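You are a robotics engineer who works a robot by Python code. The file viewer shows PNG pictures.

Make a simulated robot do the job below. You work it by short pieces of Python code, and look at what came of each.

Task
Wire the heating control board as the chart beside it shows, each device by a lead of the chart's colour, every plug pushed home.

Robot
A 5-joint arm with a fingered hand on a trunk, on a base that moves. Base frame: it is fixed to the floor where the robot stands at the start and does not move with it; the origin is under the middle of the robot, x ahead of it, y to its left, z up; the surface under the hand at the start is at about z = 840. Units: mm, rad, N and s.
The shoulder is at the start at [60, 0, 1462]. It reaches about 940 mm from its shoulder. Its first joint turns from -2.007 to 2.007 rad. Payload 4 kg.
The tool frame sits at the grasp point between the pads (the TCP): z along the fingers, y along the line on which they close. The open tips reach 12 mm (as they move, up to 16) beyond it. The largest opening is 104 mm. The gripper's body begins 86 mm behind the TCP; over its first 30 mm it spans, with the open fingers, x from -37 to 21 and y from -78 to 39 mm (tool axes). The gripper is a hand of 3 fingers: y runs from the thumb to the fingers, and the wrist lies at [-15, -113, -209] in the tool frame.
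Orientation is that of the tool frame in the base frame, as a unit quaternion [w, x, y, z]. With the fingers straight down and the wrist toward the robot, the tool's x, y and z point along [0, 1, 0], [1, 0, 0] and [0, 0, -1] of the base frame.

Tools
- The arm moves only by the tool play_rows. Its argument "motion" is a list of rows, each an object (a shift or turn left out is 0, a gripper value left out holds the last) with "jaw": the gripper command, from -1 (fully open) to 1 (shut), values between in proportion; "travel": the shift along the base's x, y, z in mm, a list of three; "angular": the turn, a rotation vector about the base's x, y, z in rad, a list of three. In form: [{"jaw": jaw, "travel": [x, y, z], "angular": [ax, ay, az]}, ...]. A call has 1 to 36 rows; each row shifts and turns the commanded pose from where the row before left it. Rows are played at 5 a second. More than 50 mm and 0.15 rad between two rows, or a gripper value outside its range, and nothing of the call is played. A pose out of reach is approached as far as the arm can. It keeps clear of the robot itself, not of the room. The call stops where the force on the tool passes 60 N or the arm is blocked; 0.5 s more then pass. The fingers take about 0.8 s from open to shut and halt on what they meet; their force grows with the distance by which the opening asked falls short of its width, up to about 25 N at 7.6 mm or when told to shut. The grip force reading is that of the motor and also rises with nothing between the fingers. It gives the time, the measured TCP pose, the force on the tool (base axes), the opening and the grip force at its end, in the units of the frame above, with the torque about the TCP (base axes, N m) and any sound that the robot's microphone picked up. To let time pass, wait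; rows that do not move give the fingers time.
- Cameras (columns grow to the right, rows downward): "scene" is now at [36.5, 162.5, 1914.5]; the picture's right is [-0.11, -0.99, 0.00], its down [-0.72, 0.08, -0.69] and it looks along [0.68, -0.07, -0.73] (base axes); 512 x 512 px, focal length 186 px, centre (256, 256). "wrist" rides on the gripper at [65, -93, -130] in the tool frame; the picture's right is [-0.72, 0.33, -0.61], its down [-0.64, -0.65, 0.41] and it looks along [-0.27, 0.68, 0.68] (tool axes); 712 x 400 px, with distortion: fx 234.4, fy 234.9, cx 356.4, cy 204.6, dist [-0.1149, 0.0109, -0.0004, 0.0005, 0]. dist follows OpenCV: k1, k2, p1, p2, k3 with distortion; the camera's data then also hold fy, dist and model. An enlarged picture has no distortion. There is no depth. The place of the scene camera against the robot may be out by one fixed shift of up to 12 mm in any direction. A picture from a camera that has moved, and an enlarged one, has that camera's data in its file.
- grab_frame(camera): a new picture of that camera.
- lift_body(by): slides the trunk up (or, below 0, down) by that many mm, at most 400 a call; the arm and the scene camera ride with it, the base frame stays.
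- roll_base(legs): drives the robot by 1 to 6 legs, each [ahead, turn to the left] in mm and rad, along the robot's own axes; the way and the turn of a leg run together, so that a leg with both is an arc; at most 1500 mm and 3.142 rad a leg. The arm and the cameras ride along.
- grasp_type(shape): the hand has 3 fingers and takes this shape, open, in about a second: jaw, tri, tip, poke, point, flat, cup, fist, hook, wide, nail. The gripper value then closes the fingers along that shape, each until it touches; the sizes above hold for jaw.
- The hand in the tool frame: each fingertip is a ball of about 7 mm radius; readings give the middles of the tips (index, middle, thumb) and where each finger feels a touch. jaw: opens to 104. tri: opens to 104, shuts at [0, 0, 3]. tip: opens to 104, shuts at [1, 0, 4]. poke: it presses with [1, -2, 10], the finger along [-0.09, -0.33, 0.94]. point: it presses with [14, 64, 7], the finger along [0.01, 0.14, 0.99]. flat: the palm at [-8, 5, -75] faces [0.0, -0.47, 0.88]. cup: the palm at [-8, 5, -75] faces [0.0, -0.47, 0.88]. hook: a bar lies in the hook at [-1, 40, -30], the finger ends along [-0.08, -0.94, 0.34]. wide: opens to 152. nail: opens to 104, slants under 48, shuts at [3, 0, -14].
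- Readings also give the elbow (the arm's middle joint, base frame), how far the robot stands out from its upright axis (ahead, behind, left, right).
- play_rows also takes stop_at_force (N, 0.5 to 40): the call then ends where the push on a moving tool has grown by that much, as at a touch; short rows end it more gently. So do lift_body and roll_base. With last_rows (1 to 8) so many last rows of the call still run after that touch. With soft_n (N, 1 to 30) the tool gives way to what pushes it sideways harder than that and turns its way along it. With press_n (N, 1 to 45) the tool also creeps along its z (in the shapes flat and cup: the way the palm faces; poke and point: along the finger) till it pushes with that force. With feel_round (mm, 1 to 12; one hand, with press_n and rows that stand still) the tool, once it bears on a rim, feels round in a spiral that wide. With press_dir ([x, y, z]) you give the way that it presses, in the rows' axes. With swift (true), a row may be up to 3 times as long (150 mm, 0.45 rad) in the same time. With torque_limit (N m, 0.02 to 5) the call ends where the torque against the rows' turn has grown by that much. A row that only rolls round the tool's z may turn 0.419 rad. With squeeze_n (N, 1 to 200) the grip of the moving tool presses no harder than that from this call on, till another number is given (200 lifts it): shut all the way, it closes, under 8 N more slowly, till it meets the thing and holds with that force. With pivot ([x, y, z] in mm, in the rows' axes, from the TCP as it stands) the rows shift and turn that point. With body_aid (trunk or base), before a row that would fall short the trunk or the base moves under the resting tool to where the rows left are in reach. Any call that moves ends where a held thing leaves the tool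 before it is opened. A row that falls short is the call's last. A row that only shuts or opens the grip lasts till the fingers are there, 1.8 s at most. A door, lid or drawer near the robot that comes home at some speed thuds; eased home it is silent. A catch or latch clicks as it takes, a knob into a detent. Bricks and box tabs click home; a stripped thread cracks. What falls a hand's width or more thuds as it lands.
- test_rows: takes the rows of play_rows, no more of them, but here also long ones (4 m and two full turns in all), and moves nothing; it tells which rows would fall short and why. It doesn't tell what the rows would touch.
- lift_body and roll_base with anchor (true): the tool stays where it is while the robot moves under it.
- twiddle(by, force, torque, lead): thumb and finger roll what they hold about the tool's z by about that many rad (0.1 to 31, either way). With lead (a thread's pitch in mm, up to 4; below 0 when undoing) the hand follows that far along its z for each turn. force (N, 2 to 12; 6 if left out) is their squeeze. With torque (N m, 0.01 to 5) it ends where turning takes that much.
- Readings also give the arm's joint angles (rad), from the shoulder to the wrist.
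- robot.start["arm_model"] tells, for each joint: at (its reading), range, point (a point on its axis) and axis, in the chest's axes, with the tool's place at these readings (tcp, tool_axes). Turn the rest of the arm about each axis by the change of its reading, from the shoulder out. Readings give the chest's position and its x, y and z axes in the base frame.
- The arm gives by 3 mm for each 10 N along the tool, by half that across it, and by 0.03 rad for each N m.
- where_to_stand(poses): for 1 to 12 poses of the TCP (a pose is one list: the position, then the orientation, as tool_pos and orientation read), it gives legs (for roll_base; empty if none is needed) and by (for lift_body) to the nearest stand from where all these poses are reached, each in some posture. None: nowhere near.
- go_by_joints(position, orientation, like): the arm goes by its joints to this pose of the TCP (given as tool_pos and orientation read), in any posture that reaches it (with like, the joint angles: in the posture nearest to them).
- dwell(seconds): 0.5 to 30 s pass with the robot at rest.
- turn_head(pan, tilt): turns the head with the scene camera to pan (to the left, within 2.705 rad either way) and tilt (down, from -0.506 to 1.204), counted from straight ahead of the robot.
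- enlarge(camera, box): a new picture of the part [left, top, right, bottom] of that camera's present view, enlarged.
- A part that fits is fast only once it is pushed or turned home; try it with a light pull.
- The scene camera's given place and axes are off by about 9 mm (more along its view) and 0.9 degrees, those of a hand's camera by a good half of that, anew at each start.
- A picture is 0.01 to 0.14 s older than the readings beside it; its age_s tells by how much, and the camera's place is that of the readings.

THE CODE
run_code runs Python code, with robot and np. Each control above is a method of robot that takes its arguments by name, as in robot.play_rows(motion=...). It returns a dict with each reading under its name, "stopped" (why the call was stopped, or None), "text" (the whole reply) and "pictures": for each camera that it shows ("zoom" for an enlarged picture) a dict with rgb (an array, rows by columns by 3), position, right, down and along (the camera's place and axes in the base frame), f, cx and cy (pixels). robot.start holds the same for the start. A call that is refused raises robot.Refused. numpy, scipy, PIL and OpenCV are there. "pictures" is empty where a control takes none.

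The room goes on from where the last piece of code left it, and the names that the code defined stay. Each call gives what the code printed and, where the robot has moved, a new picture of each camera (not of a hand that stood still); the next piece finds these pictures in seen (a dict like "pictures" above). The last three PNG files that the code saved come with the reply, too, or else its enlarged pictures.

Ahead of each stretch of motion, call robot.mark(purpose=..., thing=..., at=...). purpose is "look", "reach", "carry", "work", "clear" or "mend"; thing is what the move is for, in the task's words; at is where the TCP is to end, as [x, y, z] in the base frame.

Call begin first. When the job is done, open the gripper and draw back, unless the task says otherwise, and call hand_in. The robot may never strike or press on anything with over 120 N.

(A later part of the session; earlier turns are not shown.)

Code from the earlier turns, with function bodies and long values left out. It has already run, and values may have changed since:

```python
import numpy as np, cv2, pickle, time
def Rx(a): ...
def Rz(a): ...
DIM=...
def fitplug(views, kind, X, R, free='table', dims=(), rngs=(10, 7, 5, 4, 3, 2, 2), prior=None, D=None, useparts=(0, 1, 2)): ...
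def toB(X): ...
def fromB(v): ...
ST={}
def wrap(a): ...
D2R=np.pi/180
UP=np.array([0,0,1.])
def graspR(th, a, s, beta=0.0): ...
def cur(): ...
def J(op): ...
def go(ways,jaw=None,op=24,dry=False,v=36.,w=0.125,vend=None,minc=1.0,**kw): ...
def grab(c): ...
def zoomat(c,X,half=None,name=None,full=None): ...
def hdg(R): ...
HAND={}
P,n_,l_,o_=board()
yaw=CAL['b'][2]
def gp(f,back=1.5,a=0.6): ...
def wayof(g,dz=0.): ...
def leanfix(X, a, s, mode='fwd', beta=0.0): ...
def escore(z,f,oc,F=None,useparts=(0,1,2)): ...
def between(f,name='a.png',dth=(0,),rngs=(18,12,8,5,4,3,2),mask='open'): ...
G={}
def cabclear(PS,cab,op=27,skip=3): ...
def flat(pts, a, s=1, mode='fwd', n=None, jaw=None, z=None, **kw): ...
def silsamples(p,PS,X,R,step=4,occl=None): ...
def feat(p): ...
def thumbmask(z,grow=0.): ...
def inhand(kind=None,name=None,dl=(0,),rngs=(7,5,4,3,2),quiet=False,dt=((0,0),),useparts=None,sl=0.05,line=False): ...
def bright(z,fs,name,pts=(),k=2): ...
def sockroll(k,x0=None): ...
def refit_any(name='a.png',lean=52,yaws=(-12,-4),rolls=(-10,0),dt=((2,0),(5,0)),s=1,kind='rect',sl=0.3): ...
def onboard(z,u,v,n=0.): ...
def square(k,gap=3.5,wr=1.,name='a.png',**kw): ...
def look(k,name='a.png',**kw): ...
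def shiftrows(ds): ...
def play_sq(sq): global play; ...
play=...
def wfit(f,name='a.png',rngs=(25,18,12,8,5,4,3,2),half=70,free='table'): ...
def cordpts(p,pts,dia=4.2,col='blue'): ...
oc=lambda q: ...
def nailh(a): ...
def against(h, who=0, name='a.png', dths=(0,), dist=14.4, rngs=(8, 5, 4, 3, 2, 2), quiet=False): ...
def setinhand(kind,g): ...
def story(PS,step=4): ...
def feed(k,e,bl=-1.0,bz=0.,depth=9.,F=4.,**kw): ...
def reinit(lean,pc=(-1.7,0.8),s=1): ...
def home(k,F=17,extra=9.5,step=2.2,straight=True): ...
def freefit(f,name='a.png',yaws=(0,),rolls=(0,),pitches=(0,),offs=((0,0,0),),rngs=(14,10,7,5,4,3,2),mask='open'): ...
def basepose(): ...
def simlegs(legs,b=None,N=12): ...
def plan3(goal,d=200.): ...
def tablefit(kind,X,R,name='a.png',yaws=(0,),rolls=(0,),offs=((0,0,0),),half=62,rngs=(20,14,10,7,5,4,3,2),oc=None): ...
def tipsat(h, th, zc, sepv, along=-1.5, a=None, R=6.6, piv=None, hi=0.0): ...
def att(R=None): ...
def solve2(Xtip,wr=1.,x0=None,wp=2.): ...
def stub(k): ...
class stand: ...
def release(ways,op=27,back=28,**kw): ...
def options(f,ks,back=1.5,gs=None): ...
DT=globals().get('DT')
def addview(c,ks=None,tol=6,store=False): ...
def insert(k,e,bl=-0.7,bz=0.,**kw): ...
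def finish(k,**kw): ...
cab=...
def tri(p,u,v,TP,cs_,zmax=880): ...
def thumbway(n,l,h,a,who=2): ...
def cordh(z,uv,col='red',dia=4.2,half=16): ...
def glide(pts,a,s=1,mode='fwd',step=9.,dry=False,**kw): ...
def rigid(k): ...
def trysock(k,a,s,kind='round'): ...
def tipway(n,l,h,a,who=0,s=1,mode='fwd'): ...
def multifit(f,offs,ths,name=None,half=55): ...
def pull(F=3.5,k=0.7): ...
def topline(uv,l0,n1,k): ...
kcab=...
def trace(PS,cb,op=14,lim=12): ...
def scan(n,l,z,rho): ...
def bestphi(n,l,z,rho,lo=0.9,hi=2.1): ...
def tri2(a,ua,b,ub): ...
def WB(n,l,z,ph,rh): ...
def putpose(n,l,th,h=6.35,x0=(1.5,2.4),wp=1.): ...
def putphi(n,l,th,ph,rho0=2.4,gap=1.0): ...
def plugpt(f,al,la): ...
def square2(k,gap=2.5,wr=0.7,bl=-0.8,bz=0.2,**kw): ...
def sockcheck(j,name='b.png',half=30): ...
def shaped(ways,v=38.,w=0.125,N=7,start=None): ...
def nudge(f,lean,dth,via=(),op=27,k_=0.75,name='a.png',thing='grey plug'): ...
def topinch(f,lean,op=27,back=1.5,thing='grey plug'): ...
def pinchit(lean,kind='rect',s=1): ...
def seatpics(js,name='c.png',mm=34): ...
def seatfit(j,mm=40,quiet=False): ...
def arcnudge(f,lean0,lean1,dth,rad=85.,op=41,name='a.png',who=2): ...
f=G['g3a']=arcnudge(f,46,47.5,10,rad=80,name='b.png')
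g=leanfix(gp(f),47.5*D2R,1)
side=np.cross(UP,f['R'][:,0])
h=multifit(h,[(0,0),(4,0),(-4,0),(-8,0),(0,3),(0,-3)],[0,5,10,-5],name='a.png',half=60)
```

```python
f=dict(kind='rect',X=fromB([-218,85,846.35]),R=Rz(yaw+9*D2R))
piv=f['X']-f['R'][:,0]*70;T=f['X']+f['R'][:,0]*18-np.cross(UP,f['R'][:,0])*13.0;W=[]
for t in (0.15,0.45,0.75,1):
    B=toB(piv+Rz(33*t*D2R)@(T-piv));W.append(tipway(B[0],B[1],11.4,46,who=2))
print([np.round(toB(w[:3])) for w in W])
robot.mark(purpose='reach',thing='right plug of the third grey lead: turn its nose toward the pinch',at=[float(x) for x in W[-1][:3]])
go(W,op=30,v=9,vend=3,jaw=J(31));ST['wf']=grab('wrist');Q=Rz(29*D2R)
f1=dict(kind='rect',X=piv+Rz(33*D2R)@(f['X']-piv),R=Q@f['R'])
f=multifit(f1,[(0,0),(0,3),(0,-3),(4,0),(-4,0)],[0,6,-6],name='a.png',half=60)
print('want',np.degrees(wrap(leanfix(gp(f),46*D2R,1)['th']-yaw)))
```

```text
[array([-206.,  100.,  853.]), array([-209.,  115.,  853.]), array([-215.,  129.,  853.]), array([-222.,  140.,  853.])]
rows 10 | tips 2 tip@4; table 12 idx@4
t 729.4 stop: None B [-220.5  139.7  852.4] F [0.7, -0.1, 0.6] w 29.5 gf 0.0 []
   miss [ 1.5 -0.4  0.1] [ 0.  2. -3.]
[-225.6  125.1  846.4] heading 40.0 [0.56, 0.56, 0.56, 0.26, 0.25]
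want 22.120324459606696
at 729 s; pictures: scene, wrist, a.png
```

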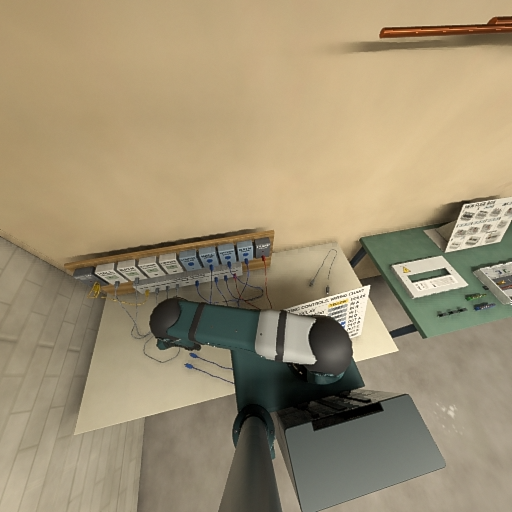

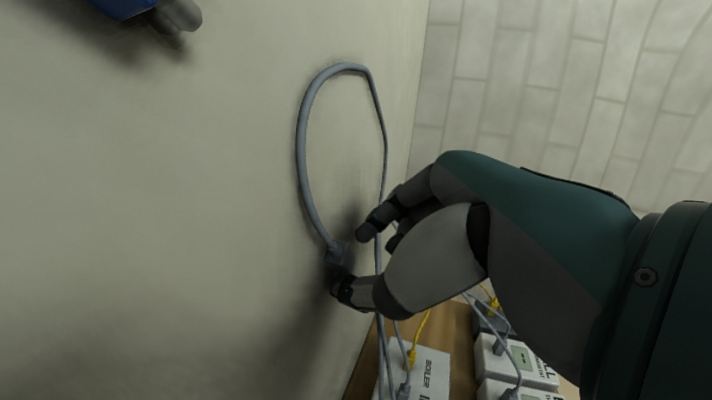

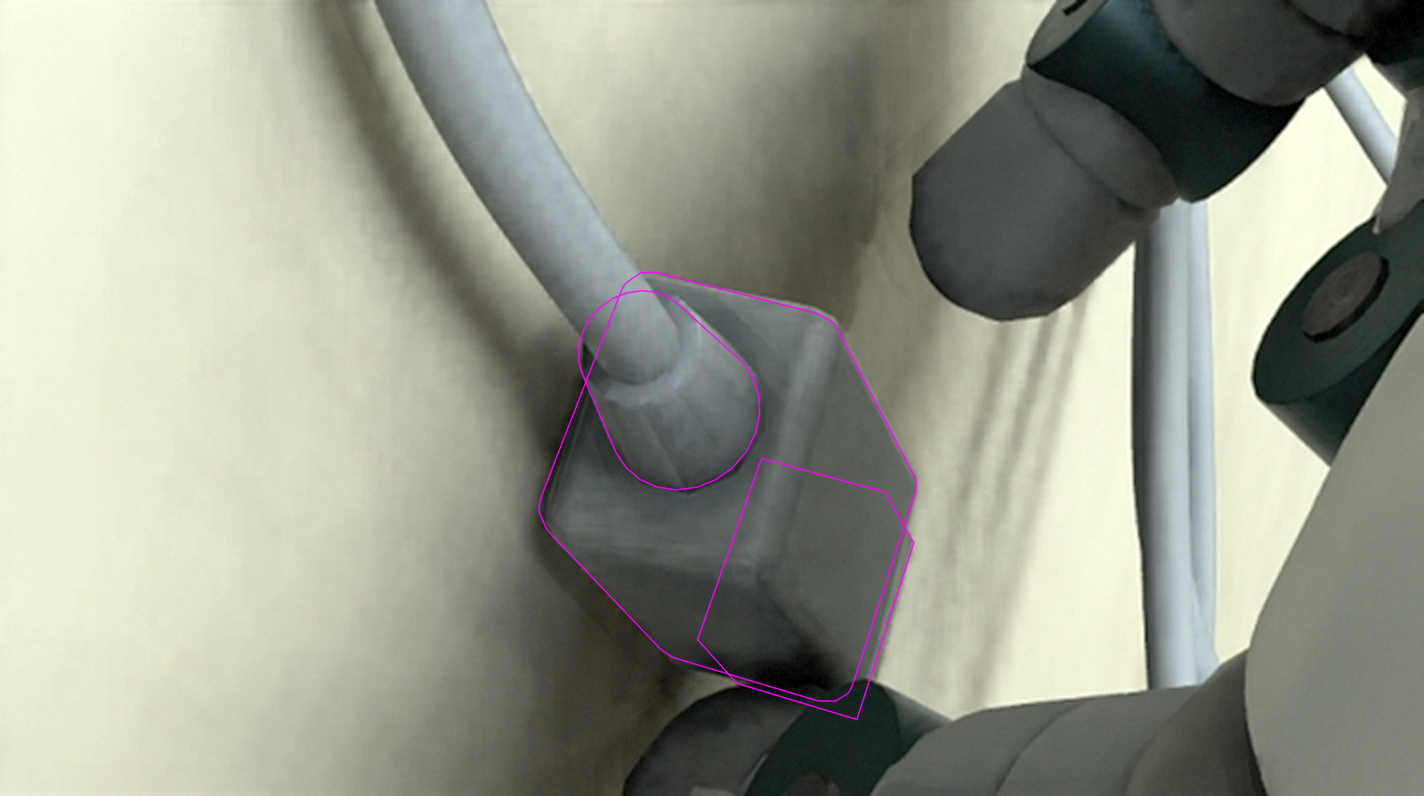

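```python
fp=dict(kind='rect',X=fromB([-222.5,121,846.35]),R=Rz(yaw+29*D2R));side=np.cross(UP,fp['R'][:,0])
g=leanfix(gp(fp,1.0)+side*4,46*D2R,1)
robot.mark(purpose='reach',thing='right plug of the third grey lead',at=[float(x) for x in g['p']])
go([(cur()+wayof(g,2.0))/2+np.r_[-side*2.5,0,0],wayof(g,1.5)],op=30,v=7,vend=3)
ST['wf']=grab('wrist');h=multifit(fp,[(0,0),(0,3),(0,-3),(4,0),(-4,0)],[0,6,-6],name='a.png',half=60)
h2=freefit(h,name='b.png',yaws=(0,5,-5),offs=((0,0,0),(-3,0,0)))
FT=ST['p']+np.array(ST['r']['fingertips'])@ST['R'].T;print(np.round((FT[[0,2]]-h['X'])@h['R'],1),np.degrees(wrap(g['th']-yaw)))
```

```text
rows 5 | tips 3 tip@1; table 13 idx@1
t 730.8 stop: None B [-229.2  123.6  854.3] F [-0.1, 0.8, 0.3] w 29.5 gf 0.0 []
   miss [-0.6 -0.1 -0.2] [-0.  2. -1.]
[-218.9  120.6  846.4] heading 30.3 [0.62, 0.62, 0.62, 0.62, 0.62]
[0.65, 0.65, 0.65, 0.65, 0.65, 0.65] at [-220.2  118.   847.4] hd 28.8 pitch 0.9 roll -1.5 fingers [[0.6, 31.1, 5.5], [-5.2, -16.2, 5.4]]
[[ -1.   29.7   5.8]
 [ -8.2 -17.5   6.7]] 21.98121517500842
at 731 s; pictures: scene, wrist, a.png, b.png
```

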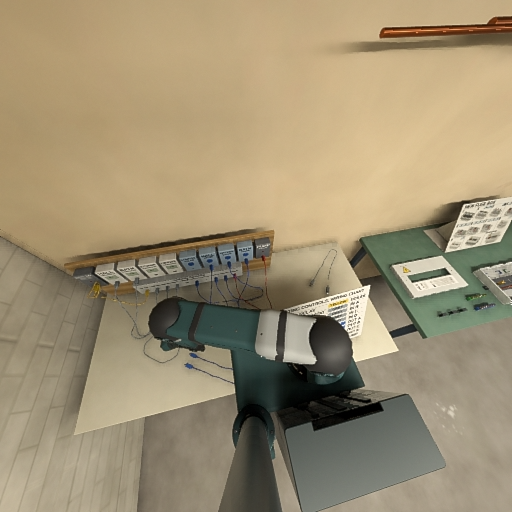

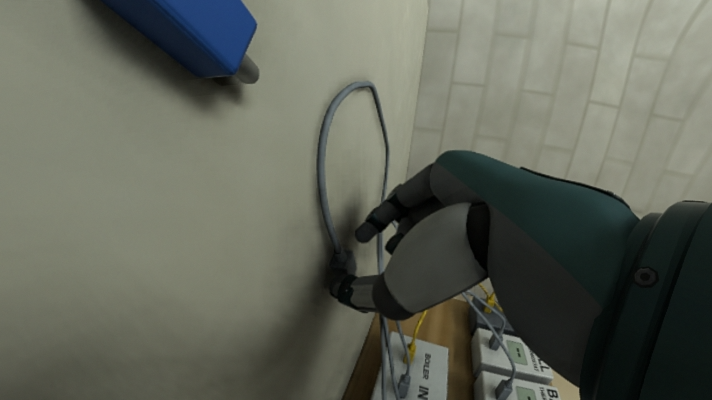

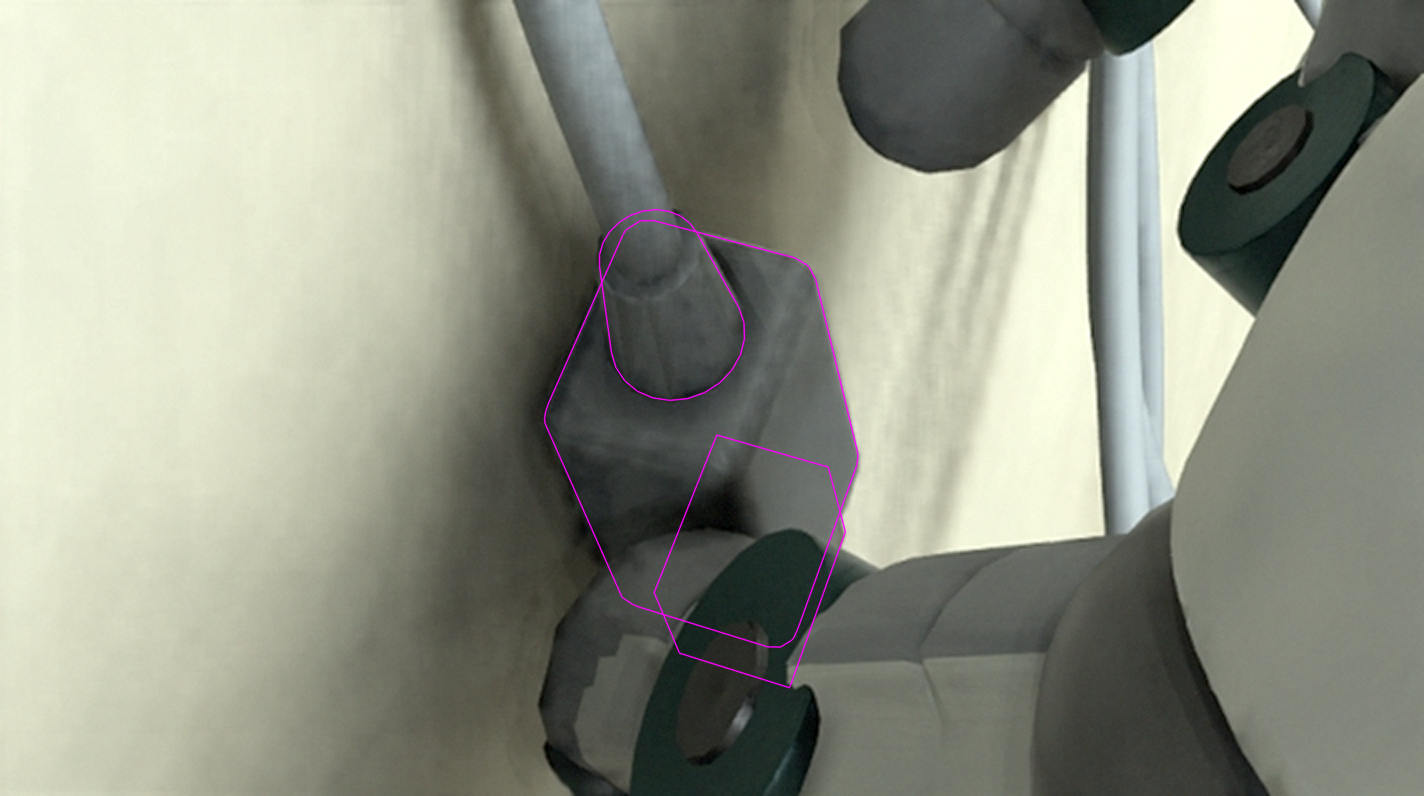

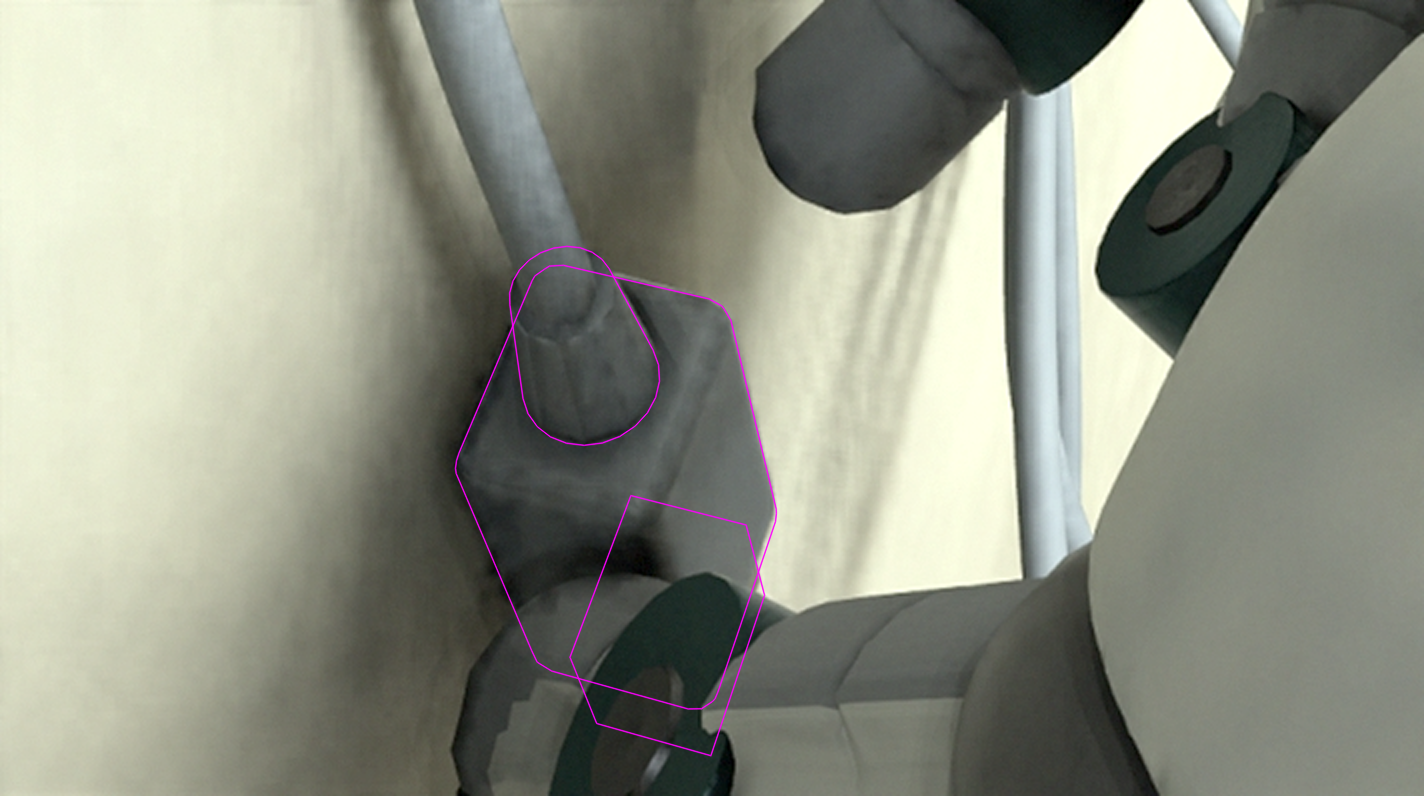

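```python
side=np.cross(UP,h['R'][:,0])
play(shiftrows([-side*2+h['R'][:,0]*1,-side*4.5+h['R'][:,0]*2]))
pinchit(46)
k=4
x,R=solve2(P[k]-n_*7,x0=np.r_[P[k]-n_*30,0.57,-1.0]);print(np.round(toB(x[:3]),1),x[3:],att(R))
```

```text
t 731.5 stop: None B [-224.   120.1  855.6] F [0.2, 0.2, -1.5] w 29.5 gf 0.0 []
t 733.0 stop: stopped in row 5: the force on the tool changed by as much as was asked; the commanded pose now lies on the row's line, as far along as the tool got B [-224.4  121.3  850.8] F [-0.5, -0.1, 1.1] w 30.0 gf 0.2 ['touch: [[2.0, 24.8, 13.3], -, -]']
t 734.1 stop: None B [-224.8  121.2  851.3] F [1.3, 0.8, 4.7] w 8.2 gf 15.2 ['mean force: [0.12, 0.22, 1.54]', 'touch: [[2.0, 8.5, 8.2], -, [0.9, -8.3, 3.2]]']
[[1.1, 11.1, 4.1], [-8.7, -3.4, -48.1], [-0.1, -14.4, 3.5]]
inhand t [-2.3 -1.2  5.6] pinch at [-3.3 -0.7] lean 44.3 yaw 1.1 roll 13.7 off line 0.1 10.8 sep 25.5 scores [0.34, 0.36, 0.27, 0.42, 0.22, 0.4, 0.47, 0.33, 0.52, 0.29, 0.44, 0.43, 0.36, 0.33, 0.22]
[ -40.    45.1 1048.6] [ 0.44 -0.85] [-3.1  0.3 -1. ]
at 734 s; pictures: scene, wrist, a.png
```

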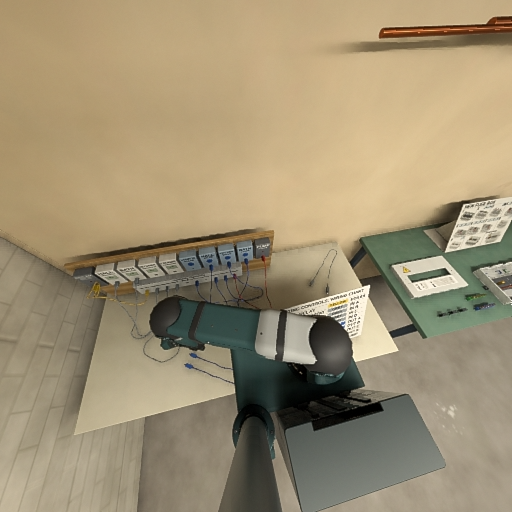

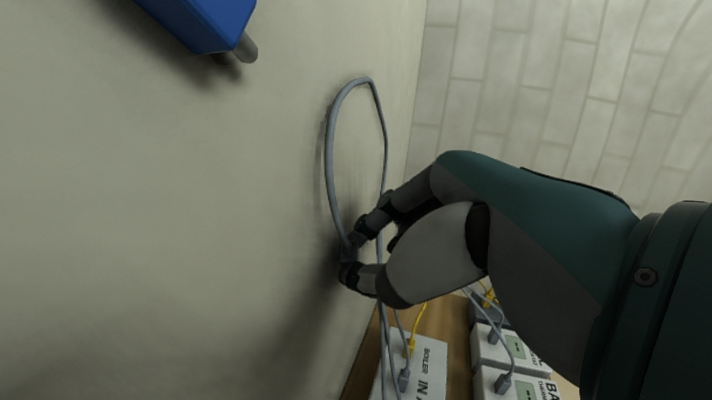

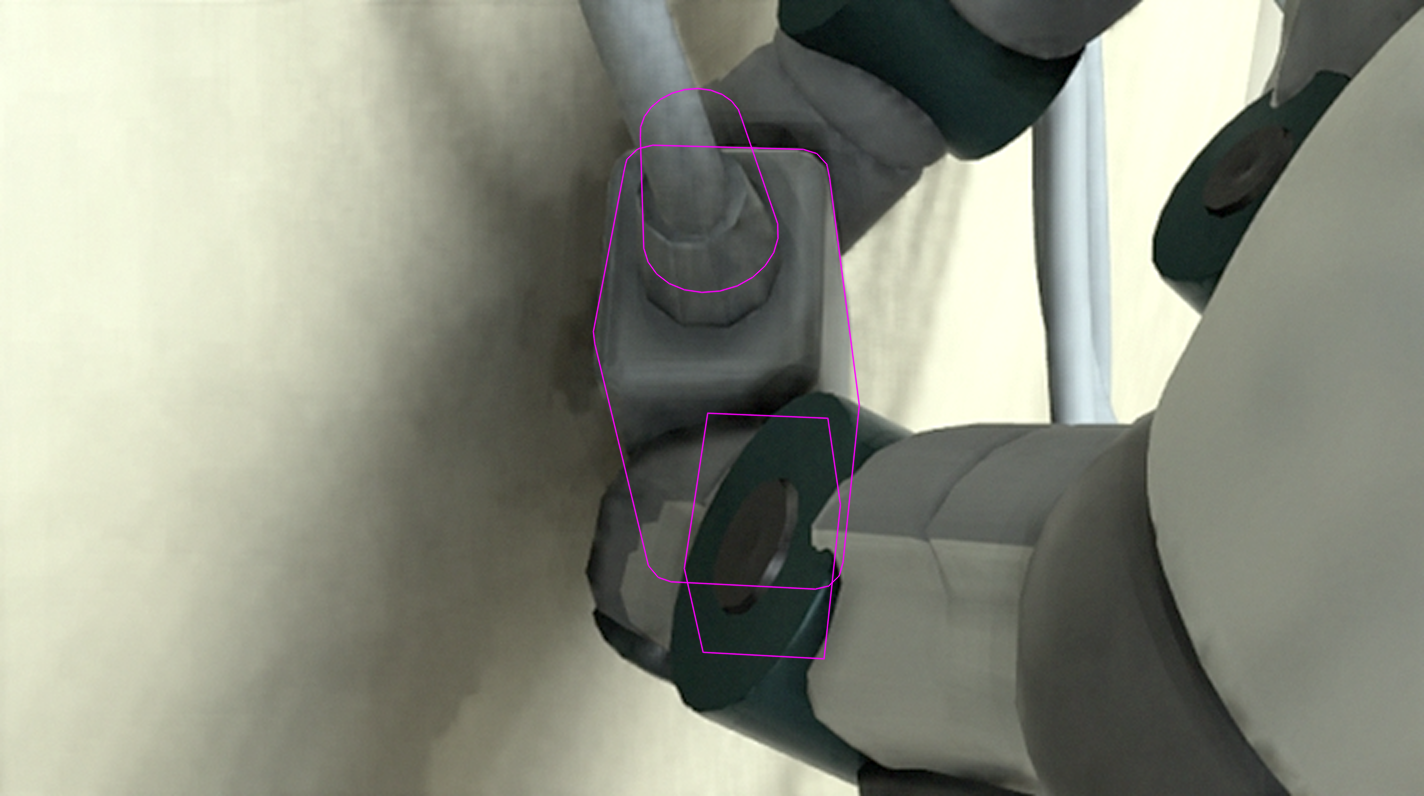

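```python
robot.mark(purpose='carry',thing='grey plug to the lounge thermostat',at=[float(v) for v in x[:3]])
r=play(shiftrows([UP*3,UP*8])+[{}]);print(r['fingertips'])
ST['wf']=grab('wrist')
def widefit(lean,s=1,yaws=(-10,0,10,20),rolls=(-10,0,12,24),leans=(-8,0,8),alongs=(-6,0),name='a.png'):
    ft=np.array(ST['r']['fingertips']);tm=(ft[0]+ft[2])/2;p,R=ST['p'],ST['R'];z=zoomat('wrist',p+R@tm,half=60,full=ST['wf']);oc=thumbmask(z);F=feat(z);out=[]
    for ya in yaws:
        for ro in rolls:
            for le in leans:
                for al in alongs:
                    M=graspR(0,(lean+le)*D2R,s).T@Rz(ya*D2R)@Rx(-ro*D2R);t=tm-M@[al,0,1.]
                    h=fitplug([(z,oc)],HAND['kind'],p+R@t,R@M,free='all',rngs=(10,7,5,3,2),prior=lambda X,Q:np.r_[(((p+R@tm-X)@Q)[1]+0.2)/0.05,((p+R@tm-X)@Q)[[0,2]]/6]);h['sc']=escore(z,h,oc,F);out.append(h)
    out.sort(key=lambda h:-h['sc'])
    for h in out[:4]:
        M=R.T@h['R'];print('sc %.2f pinch at'%h['sc'],np.round((p+R@tm-h['X'])@h['R'],1),'lean %.1f yaw %.1f roll %.1f'%(np.degrees(np.arctan2(M[2,0],abs(M[0,0]))),np.degrees(np.arcsin(M[1,0])),np.degrees(np.arcsin(M[1,2]))))
    h=out[0];HAND.update(t=R.T@(h['X']-p),M=R.T@h['R'],z=z,f=h);HAND['tip']=HAND['t']+HAND['M'][:,0]*(DIM[HAND['kind']]['L']/2+DIM[HAND['kind']]['Lt']);bright(z,[h],name);return h
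h=widefit(46)
```

```text
t 735.2 stop: None B [-224.5  119.9  859.1] F [0.0, 0.0, 0.4] w 7.6 gf 11.3 ['touch: [[0.7, 7.3, 3.8], -, [1.7, -7.6, 3.1]]']
[[0.9, 10.8, 3.8], [-8.8, -3.3, -58.4], [2.0, -13.3, 3.2]]
sc 0.74 pinch at [ 1.2 -0.2  0.9] lean 45.5 yaw -4.3 roll -1.5
sc 0.73 pinch at [ 1.6 -0.2  0.9] lean 46.5 yaw -2.0 roll -1.1
sc 0.73 pinch at [ 1.  -0.2  0.9] lean 44.9 yaw -5.4 roll -1.6
sc 0.73 pinch at [ 1.6 -0.2  0.9] lean 46.5 yaw -2.0 roll -0.9
at 735 s; pictures: scene, wrist, a.png
```

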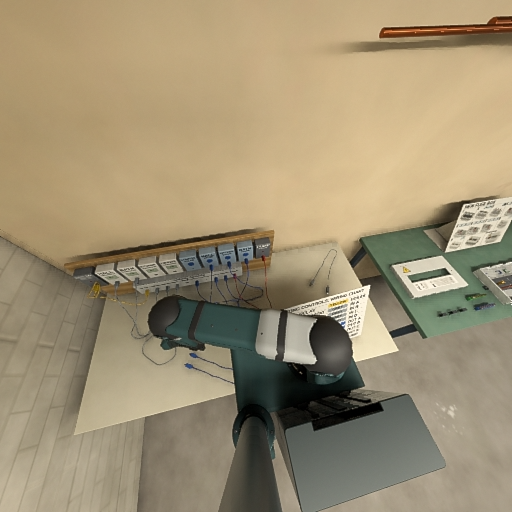

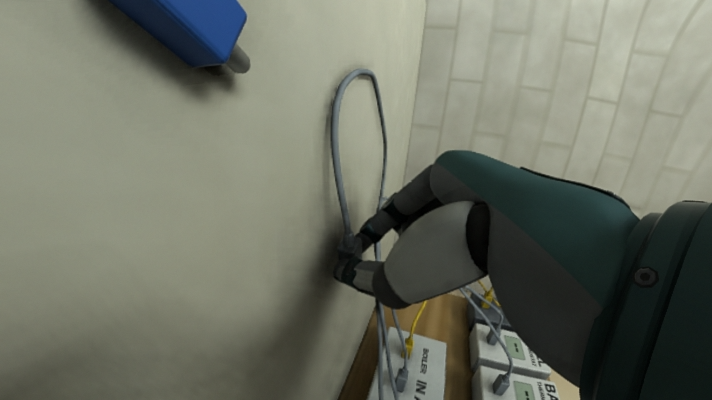

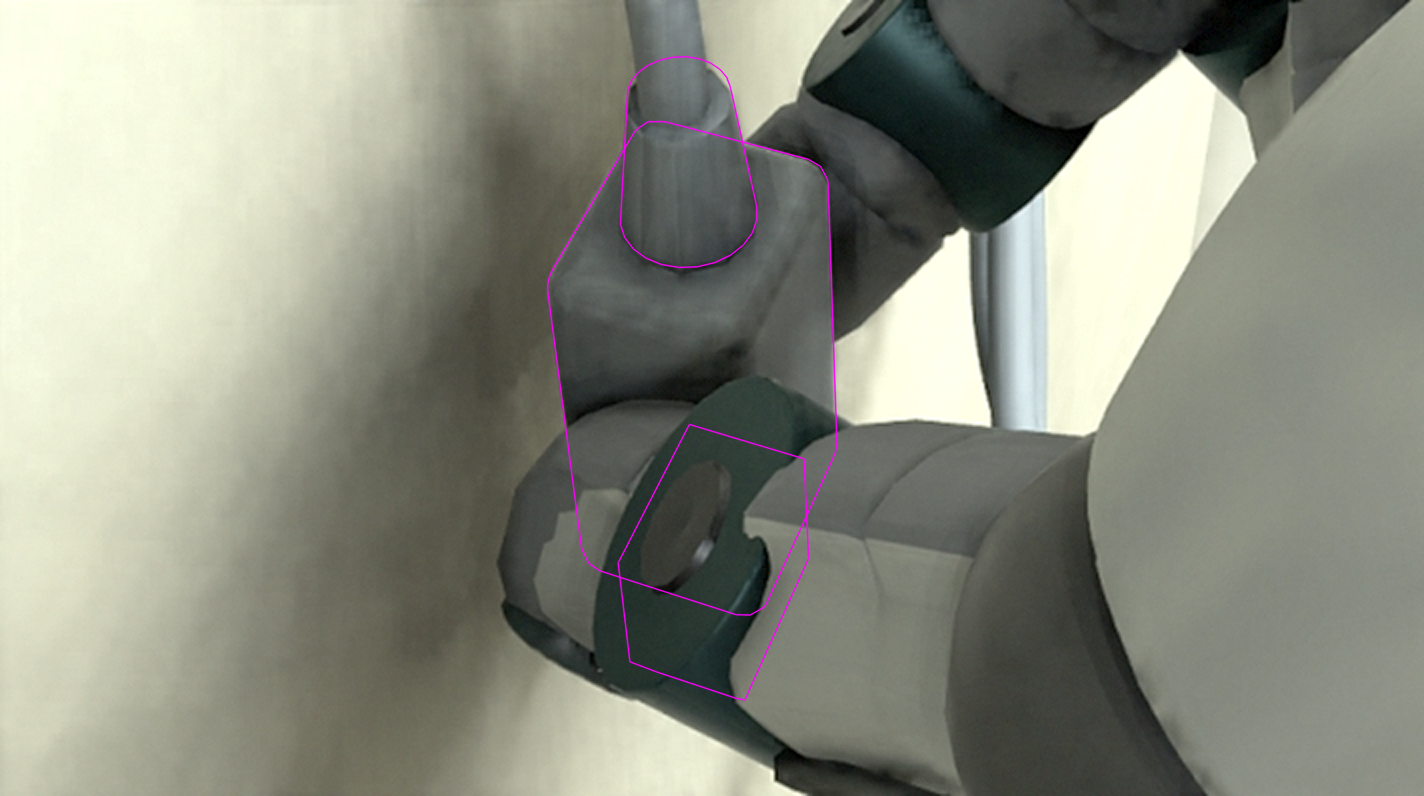

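```python
x,R=solve2(P[k]-n_*7,x0=np.r_[P[k]-n_*30,0.57,-1.0]);print(np.round(toB(x[:3]),1),x[3:],att(R))
xm=x.copy();xm[:3]+=-n_*32
W=[cur()+np.r_[UP*35,0,0],WB(-180,80,975,x[3],x[4]),WB(-120,46,1040,x[3],x[4]),xm,x]
PS=go(W,op=14,dry=True);print([cabclear(PS,cb_,14) for cb_ in (cab,kcab,stub(6),stub(2))])
go(W,op=14,v=28,vend=3)
ST['wf']=grab('wrist');e=look(k,dt=DT,dl=(-4,0,4))
```

```text
[ -34.6   44.2 1050.4] [ 0.62 -1.07] [-1.7  0.2 -0.8]
rows 12 | dev 24 tip@12; tips 24 tip@1
[(np.float64(101.9), 'cam', 12), (np.float64(183.4), 'cam', 12), (np.float64(121.0), 'thb', 12), (np.float64(123.6), 'idx', 12)]
rows 15 | dev 24 tip@15; tips 21 tip@1
t 738.5 stop: None B [ -35.5   43.  1048.6] F [-0.1, -0.2, 0.2] w 9.5 gf 11.2 ['touch: [[0.8, 6.0, 4.6], -, [1.2, -9.3, 3.1]]']
   miss [-0.6 -0.7 -1.3] [-0.  1.  1.]
wrist refined by [14, 16] [-0.5 -0.7 -0. ] [-0.1 -0.2  0.3] res 0.11
inhand t [ 2.8 -1.6  3.3] pinch at [1.2 1.3] lean 45.5 yaw 5.0 roll 2.4 off line 2.3 -3.7 sep 23.9 scores [0.85, 0.85, 0.55, 0.85, 0.65, 0.85, 0.85, 0.55, 0.49, 0.83, 0.83, 0.85, 0.37, 0.28, 0.85]
tip-socket n,l,z [-8.04  4.   -0.68] | yaw,pitch,roll [ 7.7 -0.2 -4.7]
at 739 s; pictures: scene, wrist, a.png
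```

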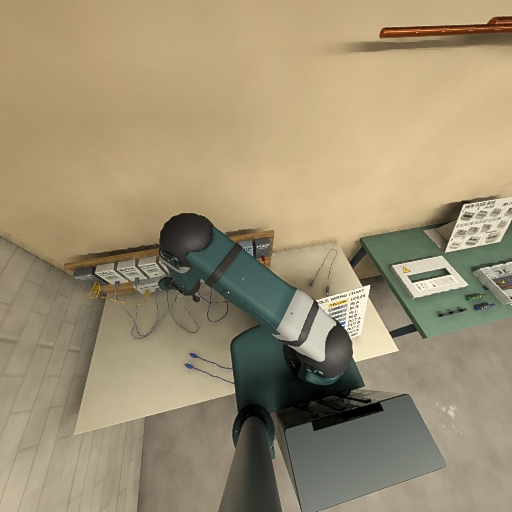

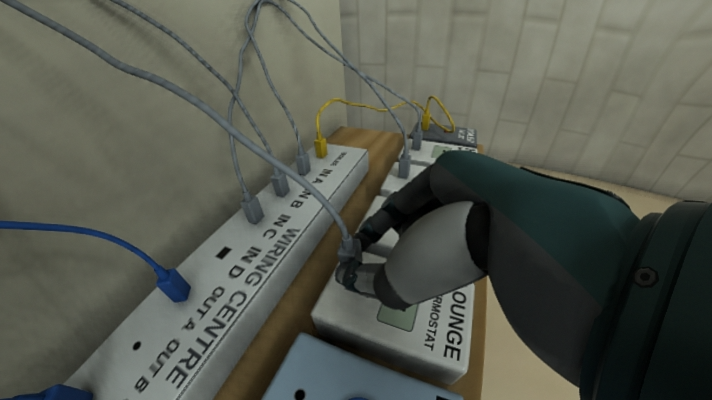

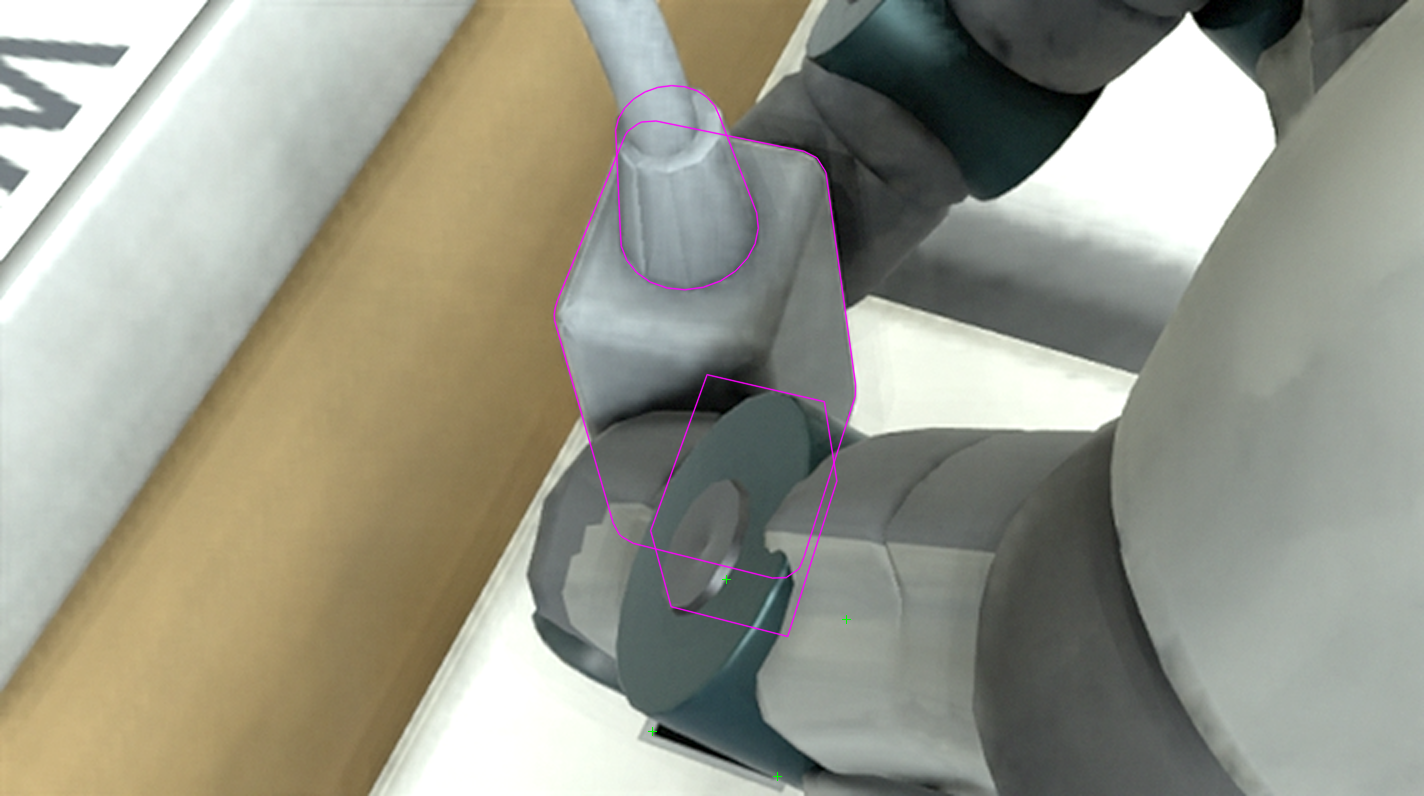

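```python
e=square2(k,3.0,bl=-0.8,bz=0.3,dt=DT,dl=(-4,0,4))
```

```text
rows 2 | dev 20 tip@2
t 739.5 stop: None B [ -29.5   41.1 1052.2] F [-0.4, 0.3, -0.5] w 9.5 gf 11.5 ['touch: [[0.9, 5.6, 4.3], -, [0.9, -9.5, 3.1]]']
wrist refined by [3, 14, 16] [ 0.2  0.1 -1.4] [-0.8  1.5 -0.8] res 0.05
inhand t [ 3.4 -1.7  4.6] pinch at [0.7 2.7] lean 45.4 yaw 4.5 roll 3.2 off line 1.8 -2.9 sep 23.9 scores [0.8, 0.8, 0.72, 0.32, 0.71, 0.39, 0.22, 0.46, 0.23, 0.71, 0.27, 0.23, 0.26, 0.29, 0.8]
tip-socket n,l,z [-1.99 -1.26  1.2 ] | yaw,pitch,roll [2.6 0.1 1.9]
at 740 s; pictures: scene, wrist, a.png
```

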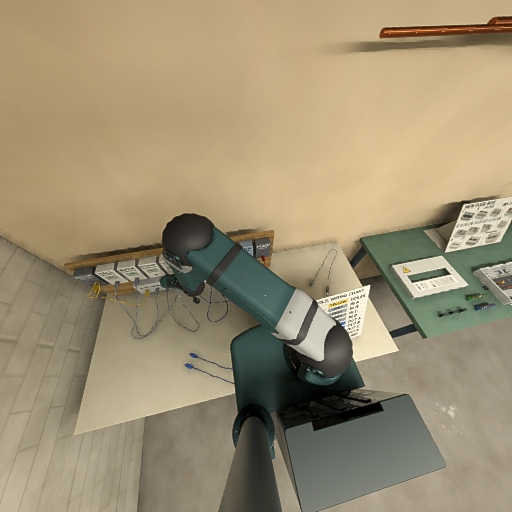

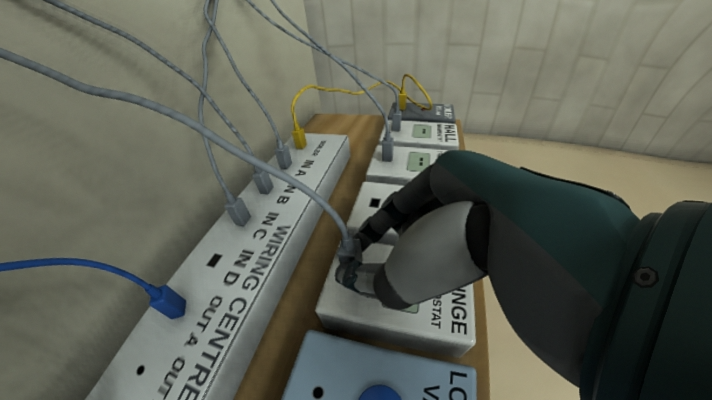

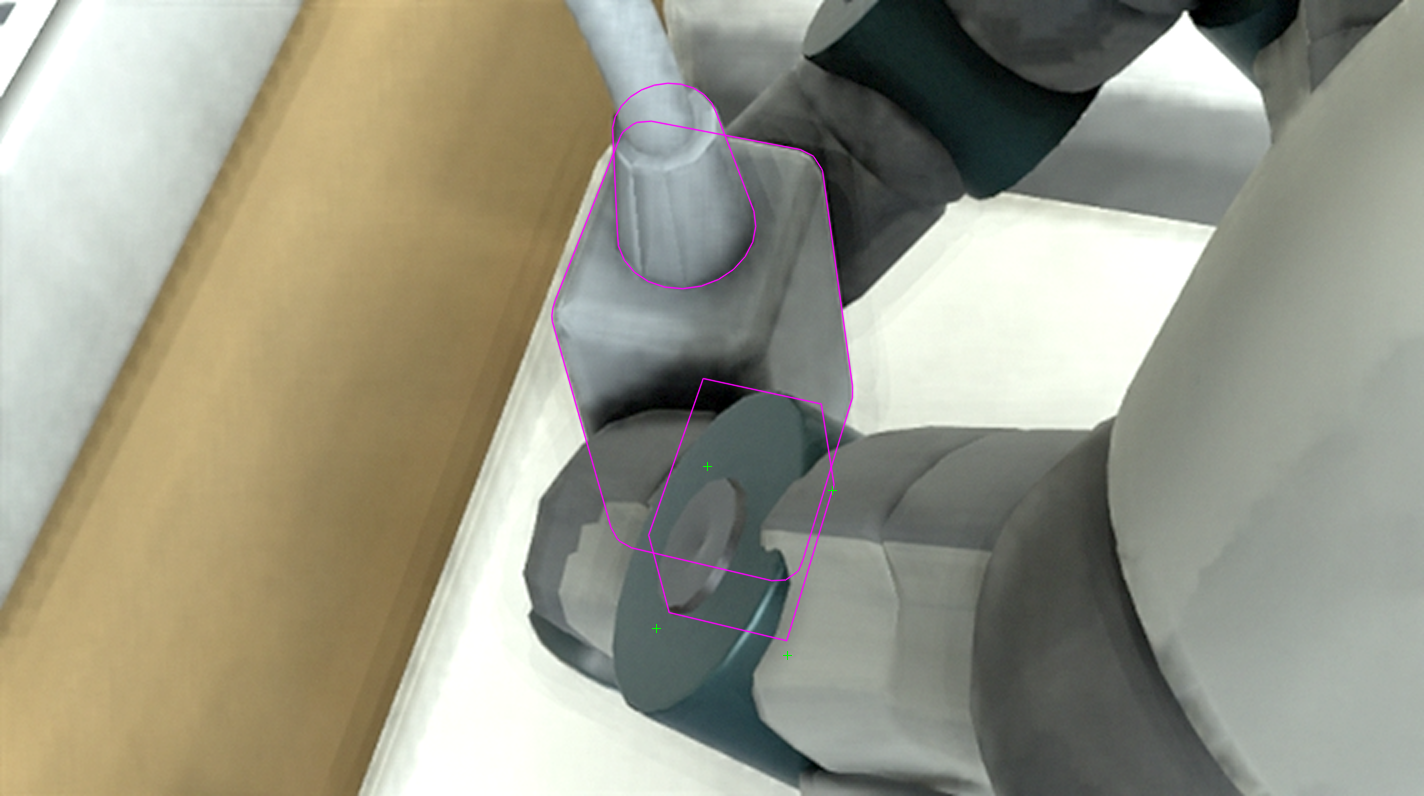

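```python
e=insert(k,e,bl=-0.9,bz=0.5,dt=DT)
```

```text
t 741.5 stop: stopped in row 5: the force on the tool changed by as much as was asked; the commanded pose now lies on the row's line, as far along as the tool got B [ -23.4   41.7 1050. ] F [-0.5, 1.2, -0.1] w 8.8 gf 22.6 ['touch: [[1.1, 7.2, 3.8], -, [2.1, -8.3, 2.4]]']
wrist refined by [3, 14, 16] [-0.4  0.1 -0. ] [-0.8 -0.5  0.1] res 0.05
inhand t [ 3.3 -1.3  2.1] pinch at [1.8 0.6] lean 44.2 yaw 2.8 roll 3.9 off line 5.7 0.2 sep 24.6 scores [0.33, 0.32, 0.42, 0.77, 0.16]
tip-socket n,l,z [ 2.88 -1.29  0.61] | yaw,pitch,roll [0.4 1.1 1.1]
NOT ENTERED
at 742 s; pictures: scene, wrist, a.png
```

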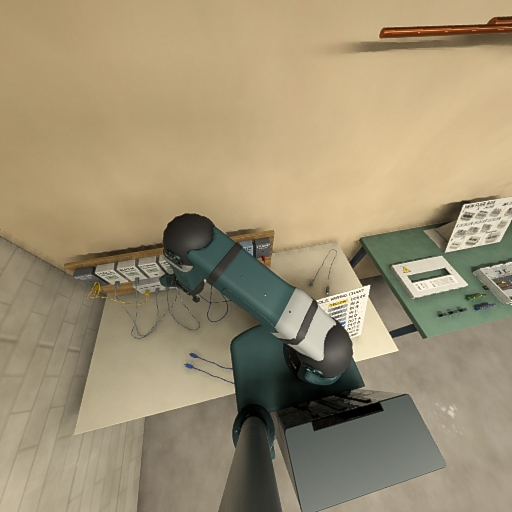

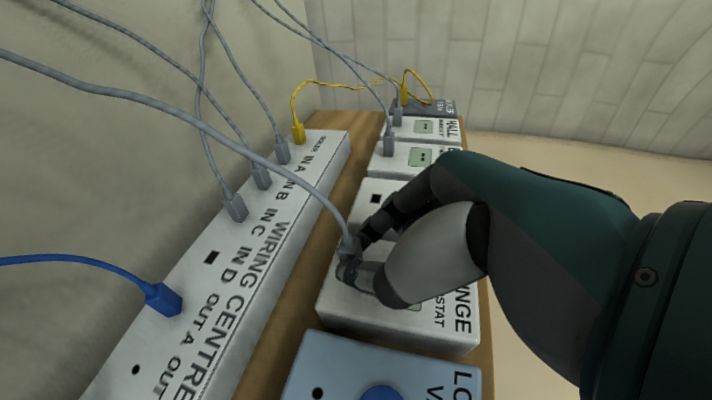

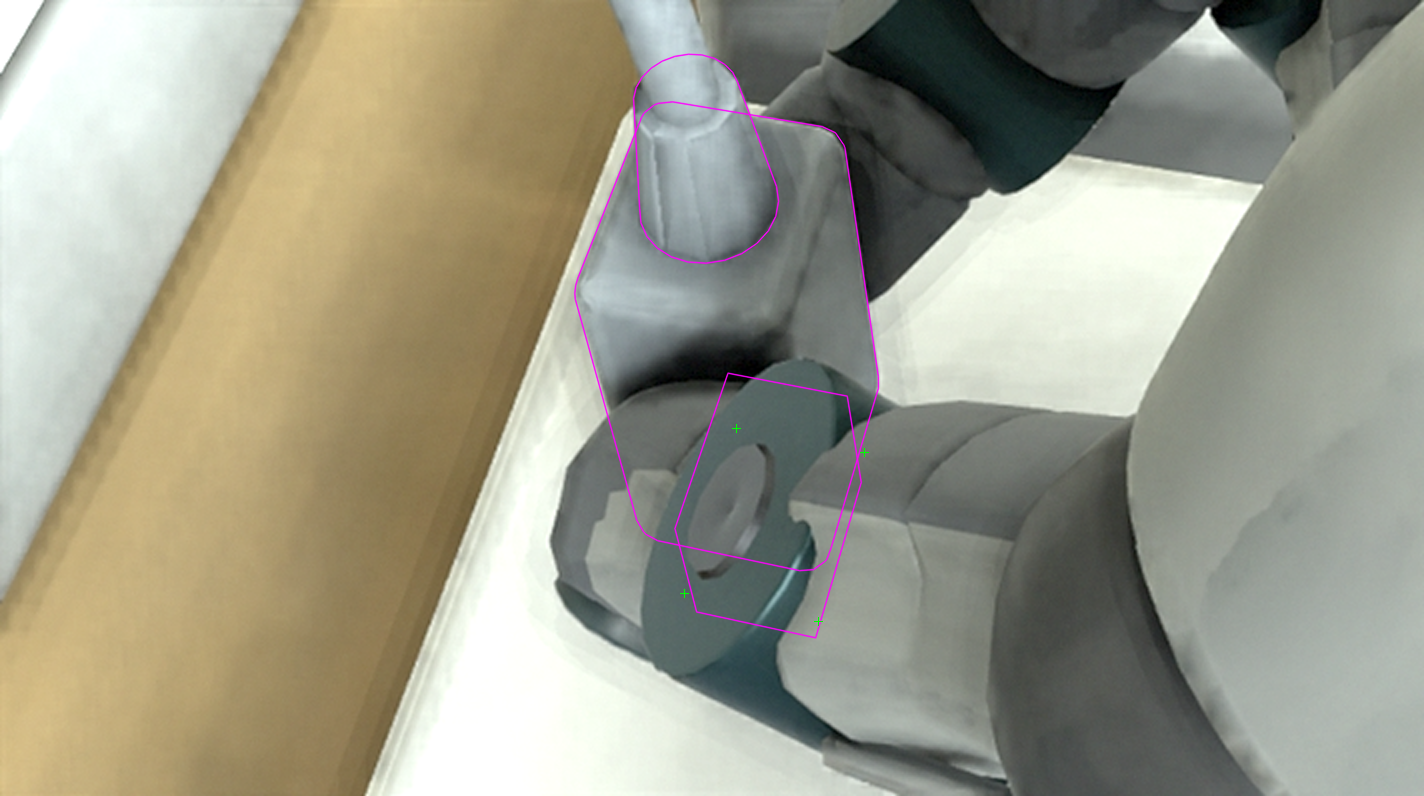

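```python
e=finish(k,dt=DT)
```

```text
t 743.8 stop: stopped in row 9: the force on the tool changed by as much as was asked; the commanded pose now lies on the row's line, as far along as the tool got B [ -15.9   42.  1049.6] F [-8.1, 2.3, -0.4] w 7.8 gf 24.8 ['touch: [[1.6, 7.7, 4.1], -, [2.1, -6.4, 2.0]]']
wrist refined by [3, 14, 16] [-0.5  0.3 -0.4] [-0.1 -0.4 -0. ] res 0.05
inhand t [ 3.2 -0.3  2.4] pinch at [2.5 1.5] lean 44.5 yaw 0.4 roll 3.5 off line 4.4 0.2 sep 23.2 scores [0.7, 0.7, 0.71, 0.42, 0.24]
tip-socket n,l,z [10.21 -1.76  0.83] | yaw,pitch,roll [-2.6  0.3  1.4]
at 744 s; pictures: scene, wrist, a.png
```

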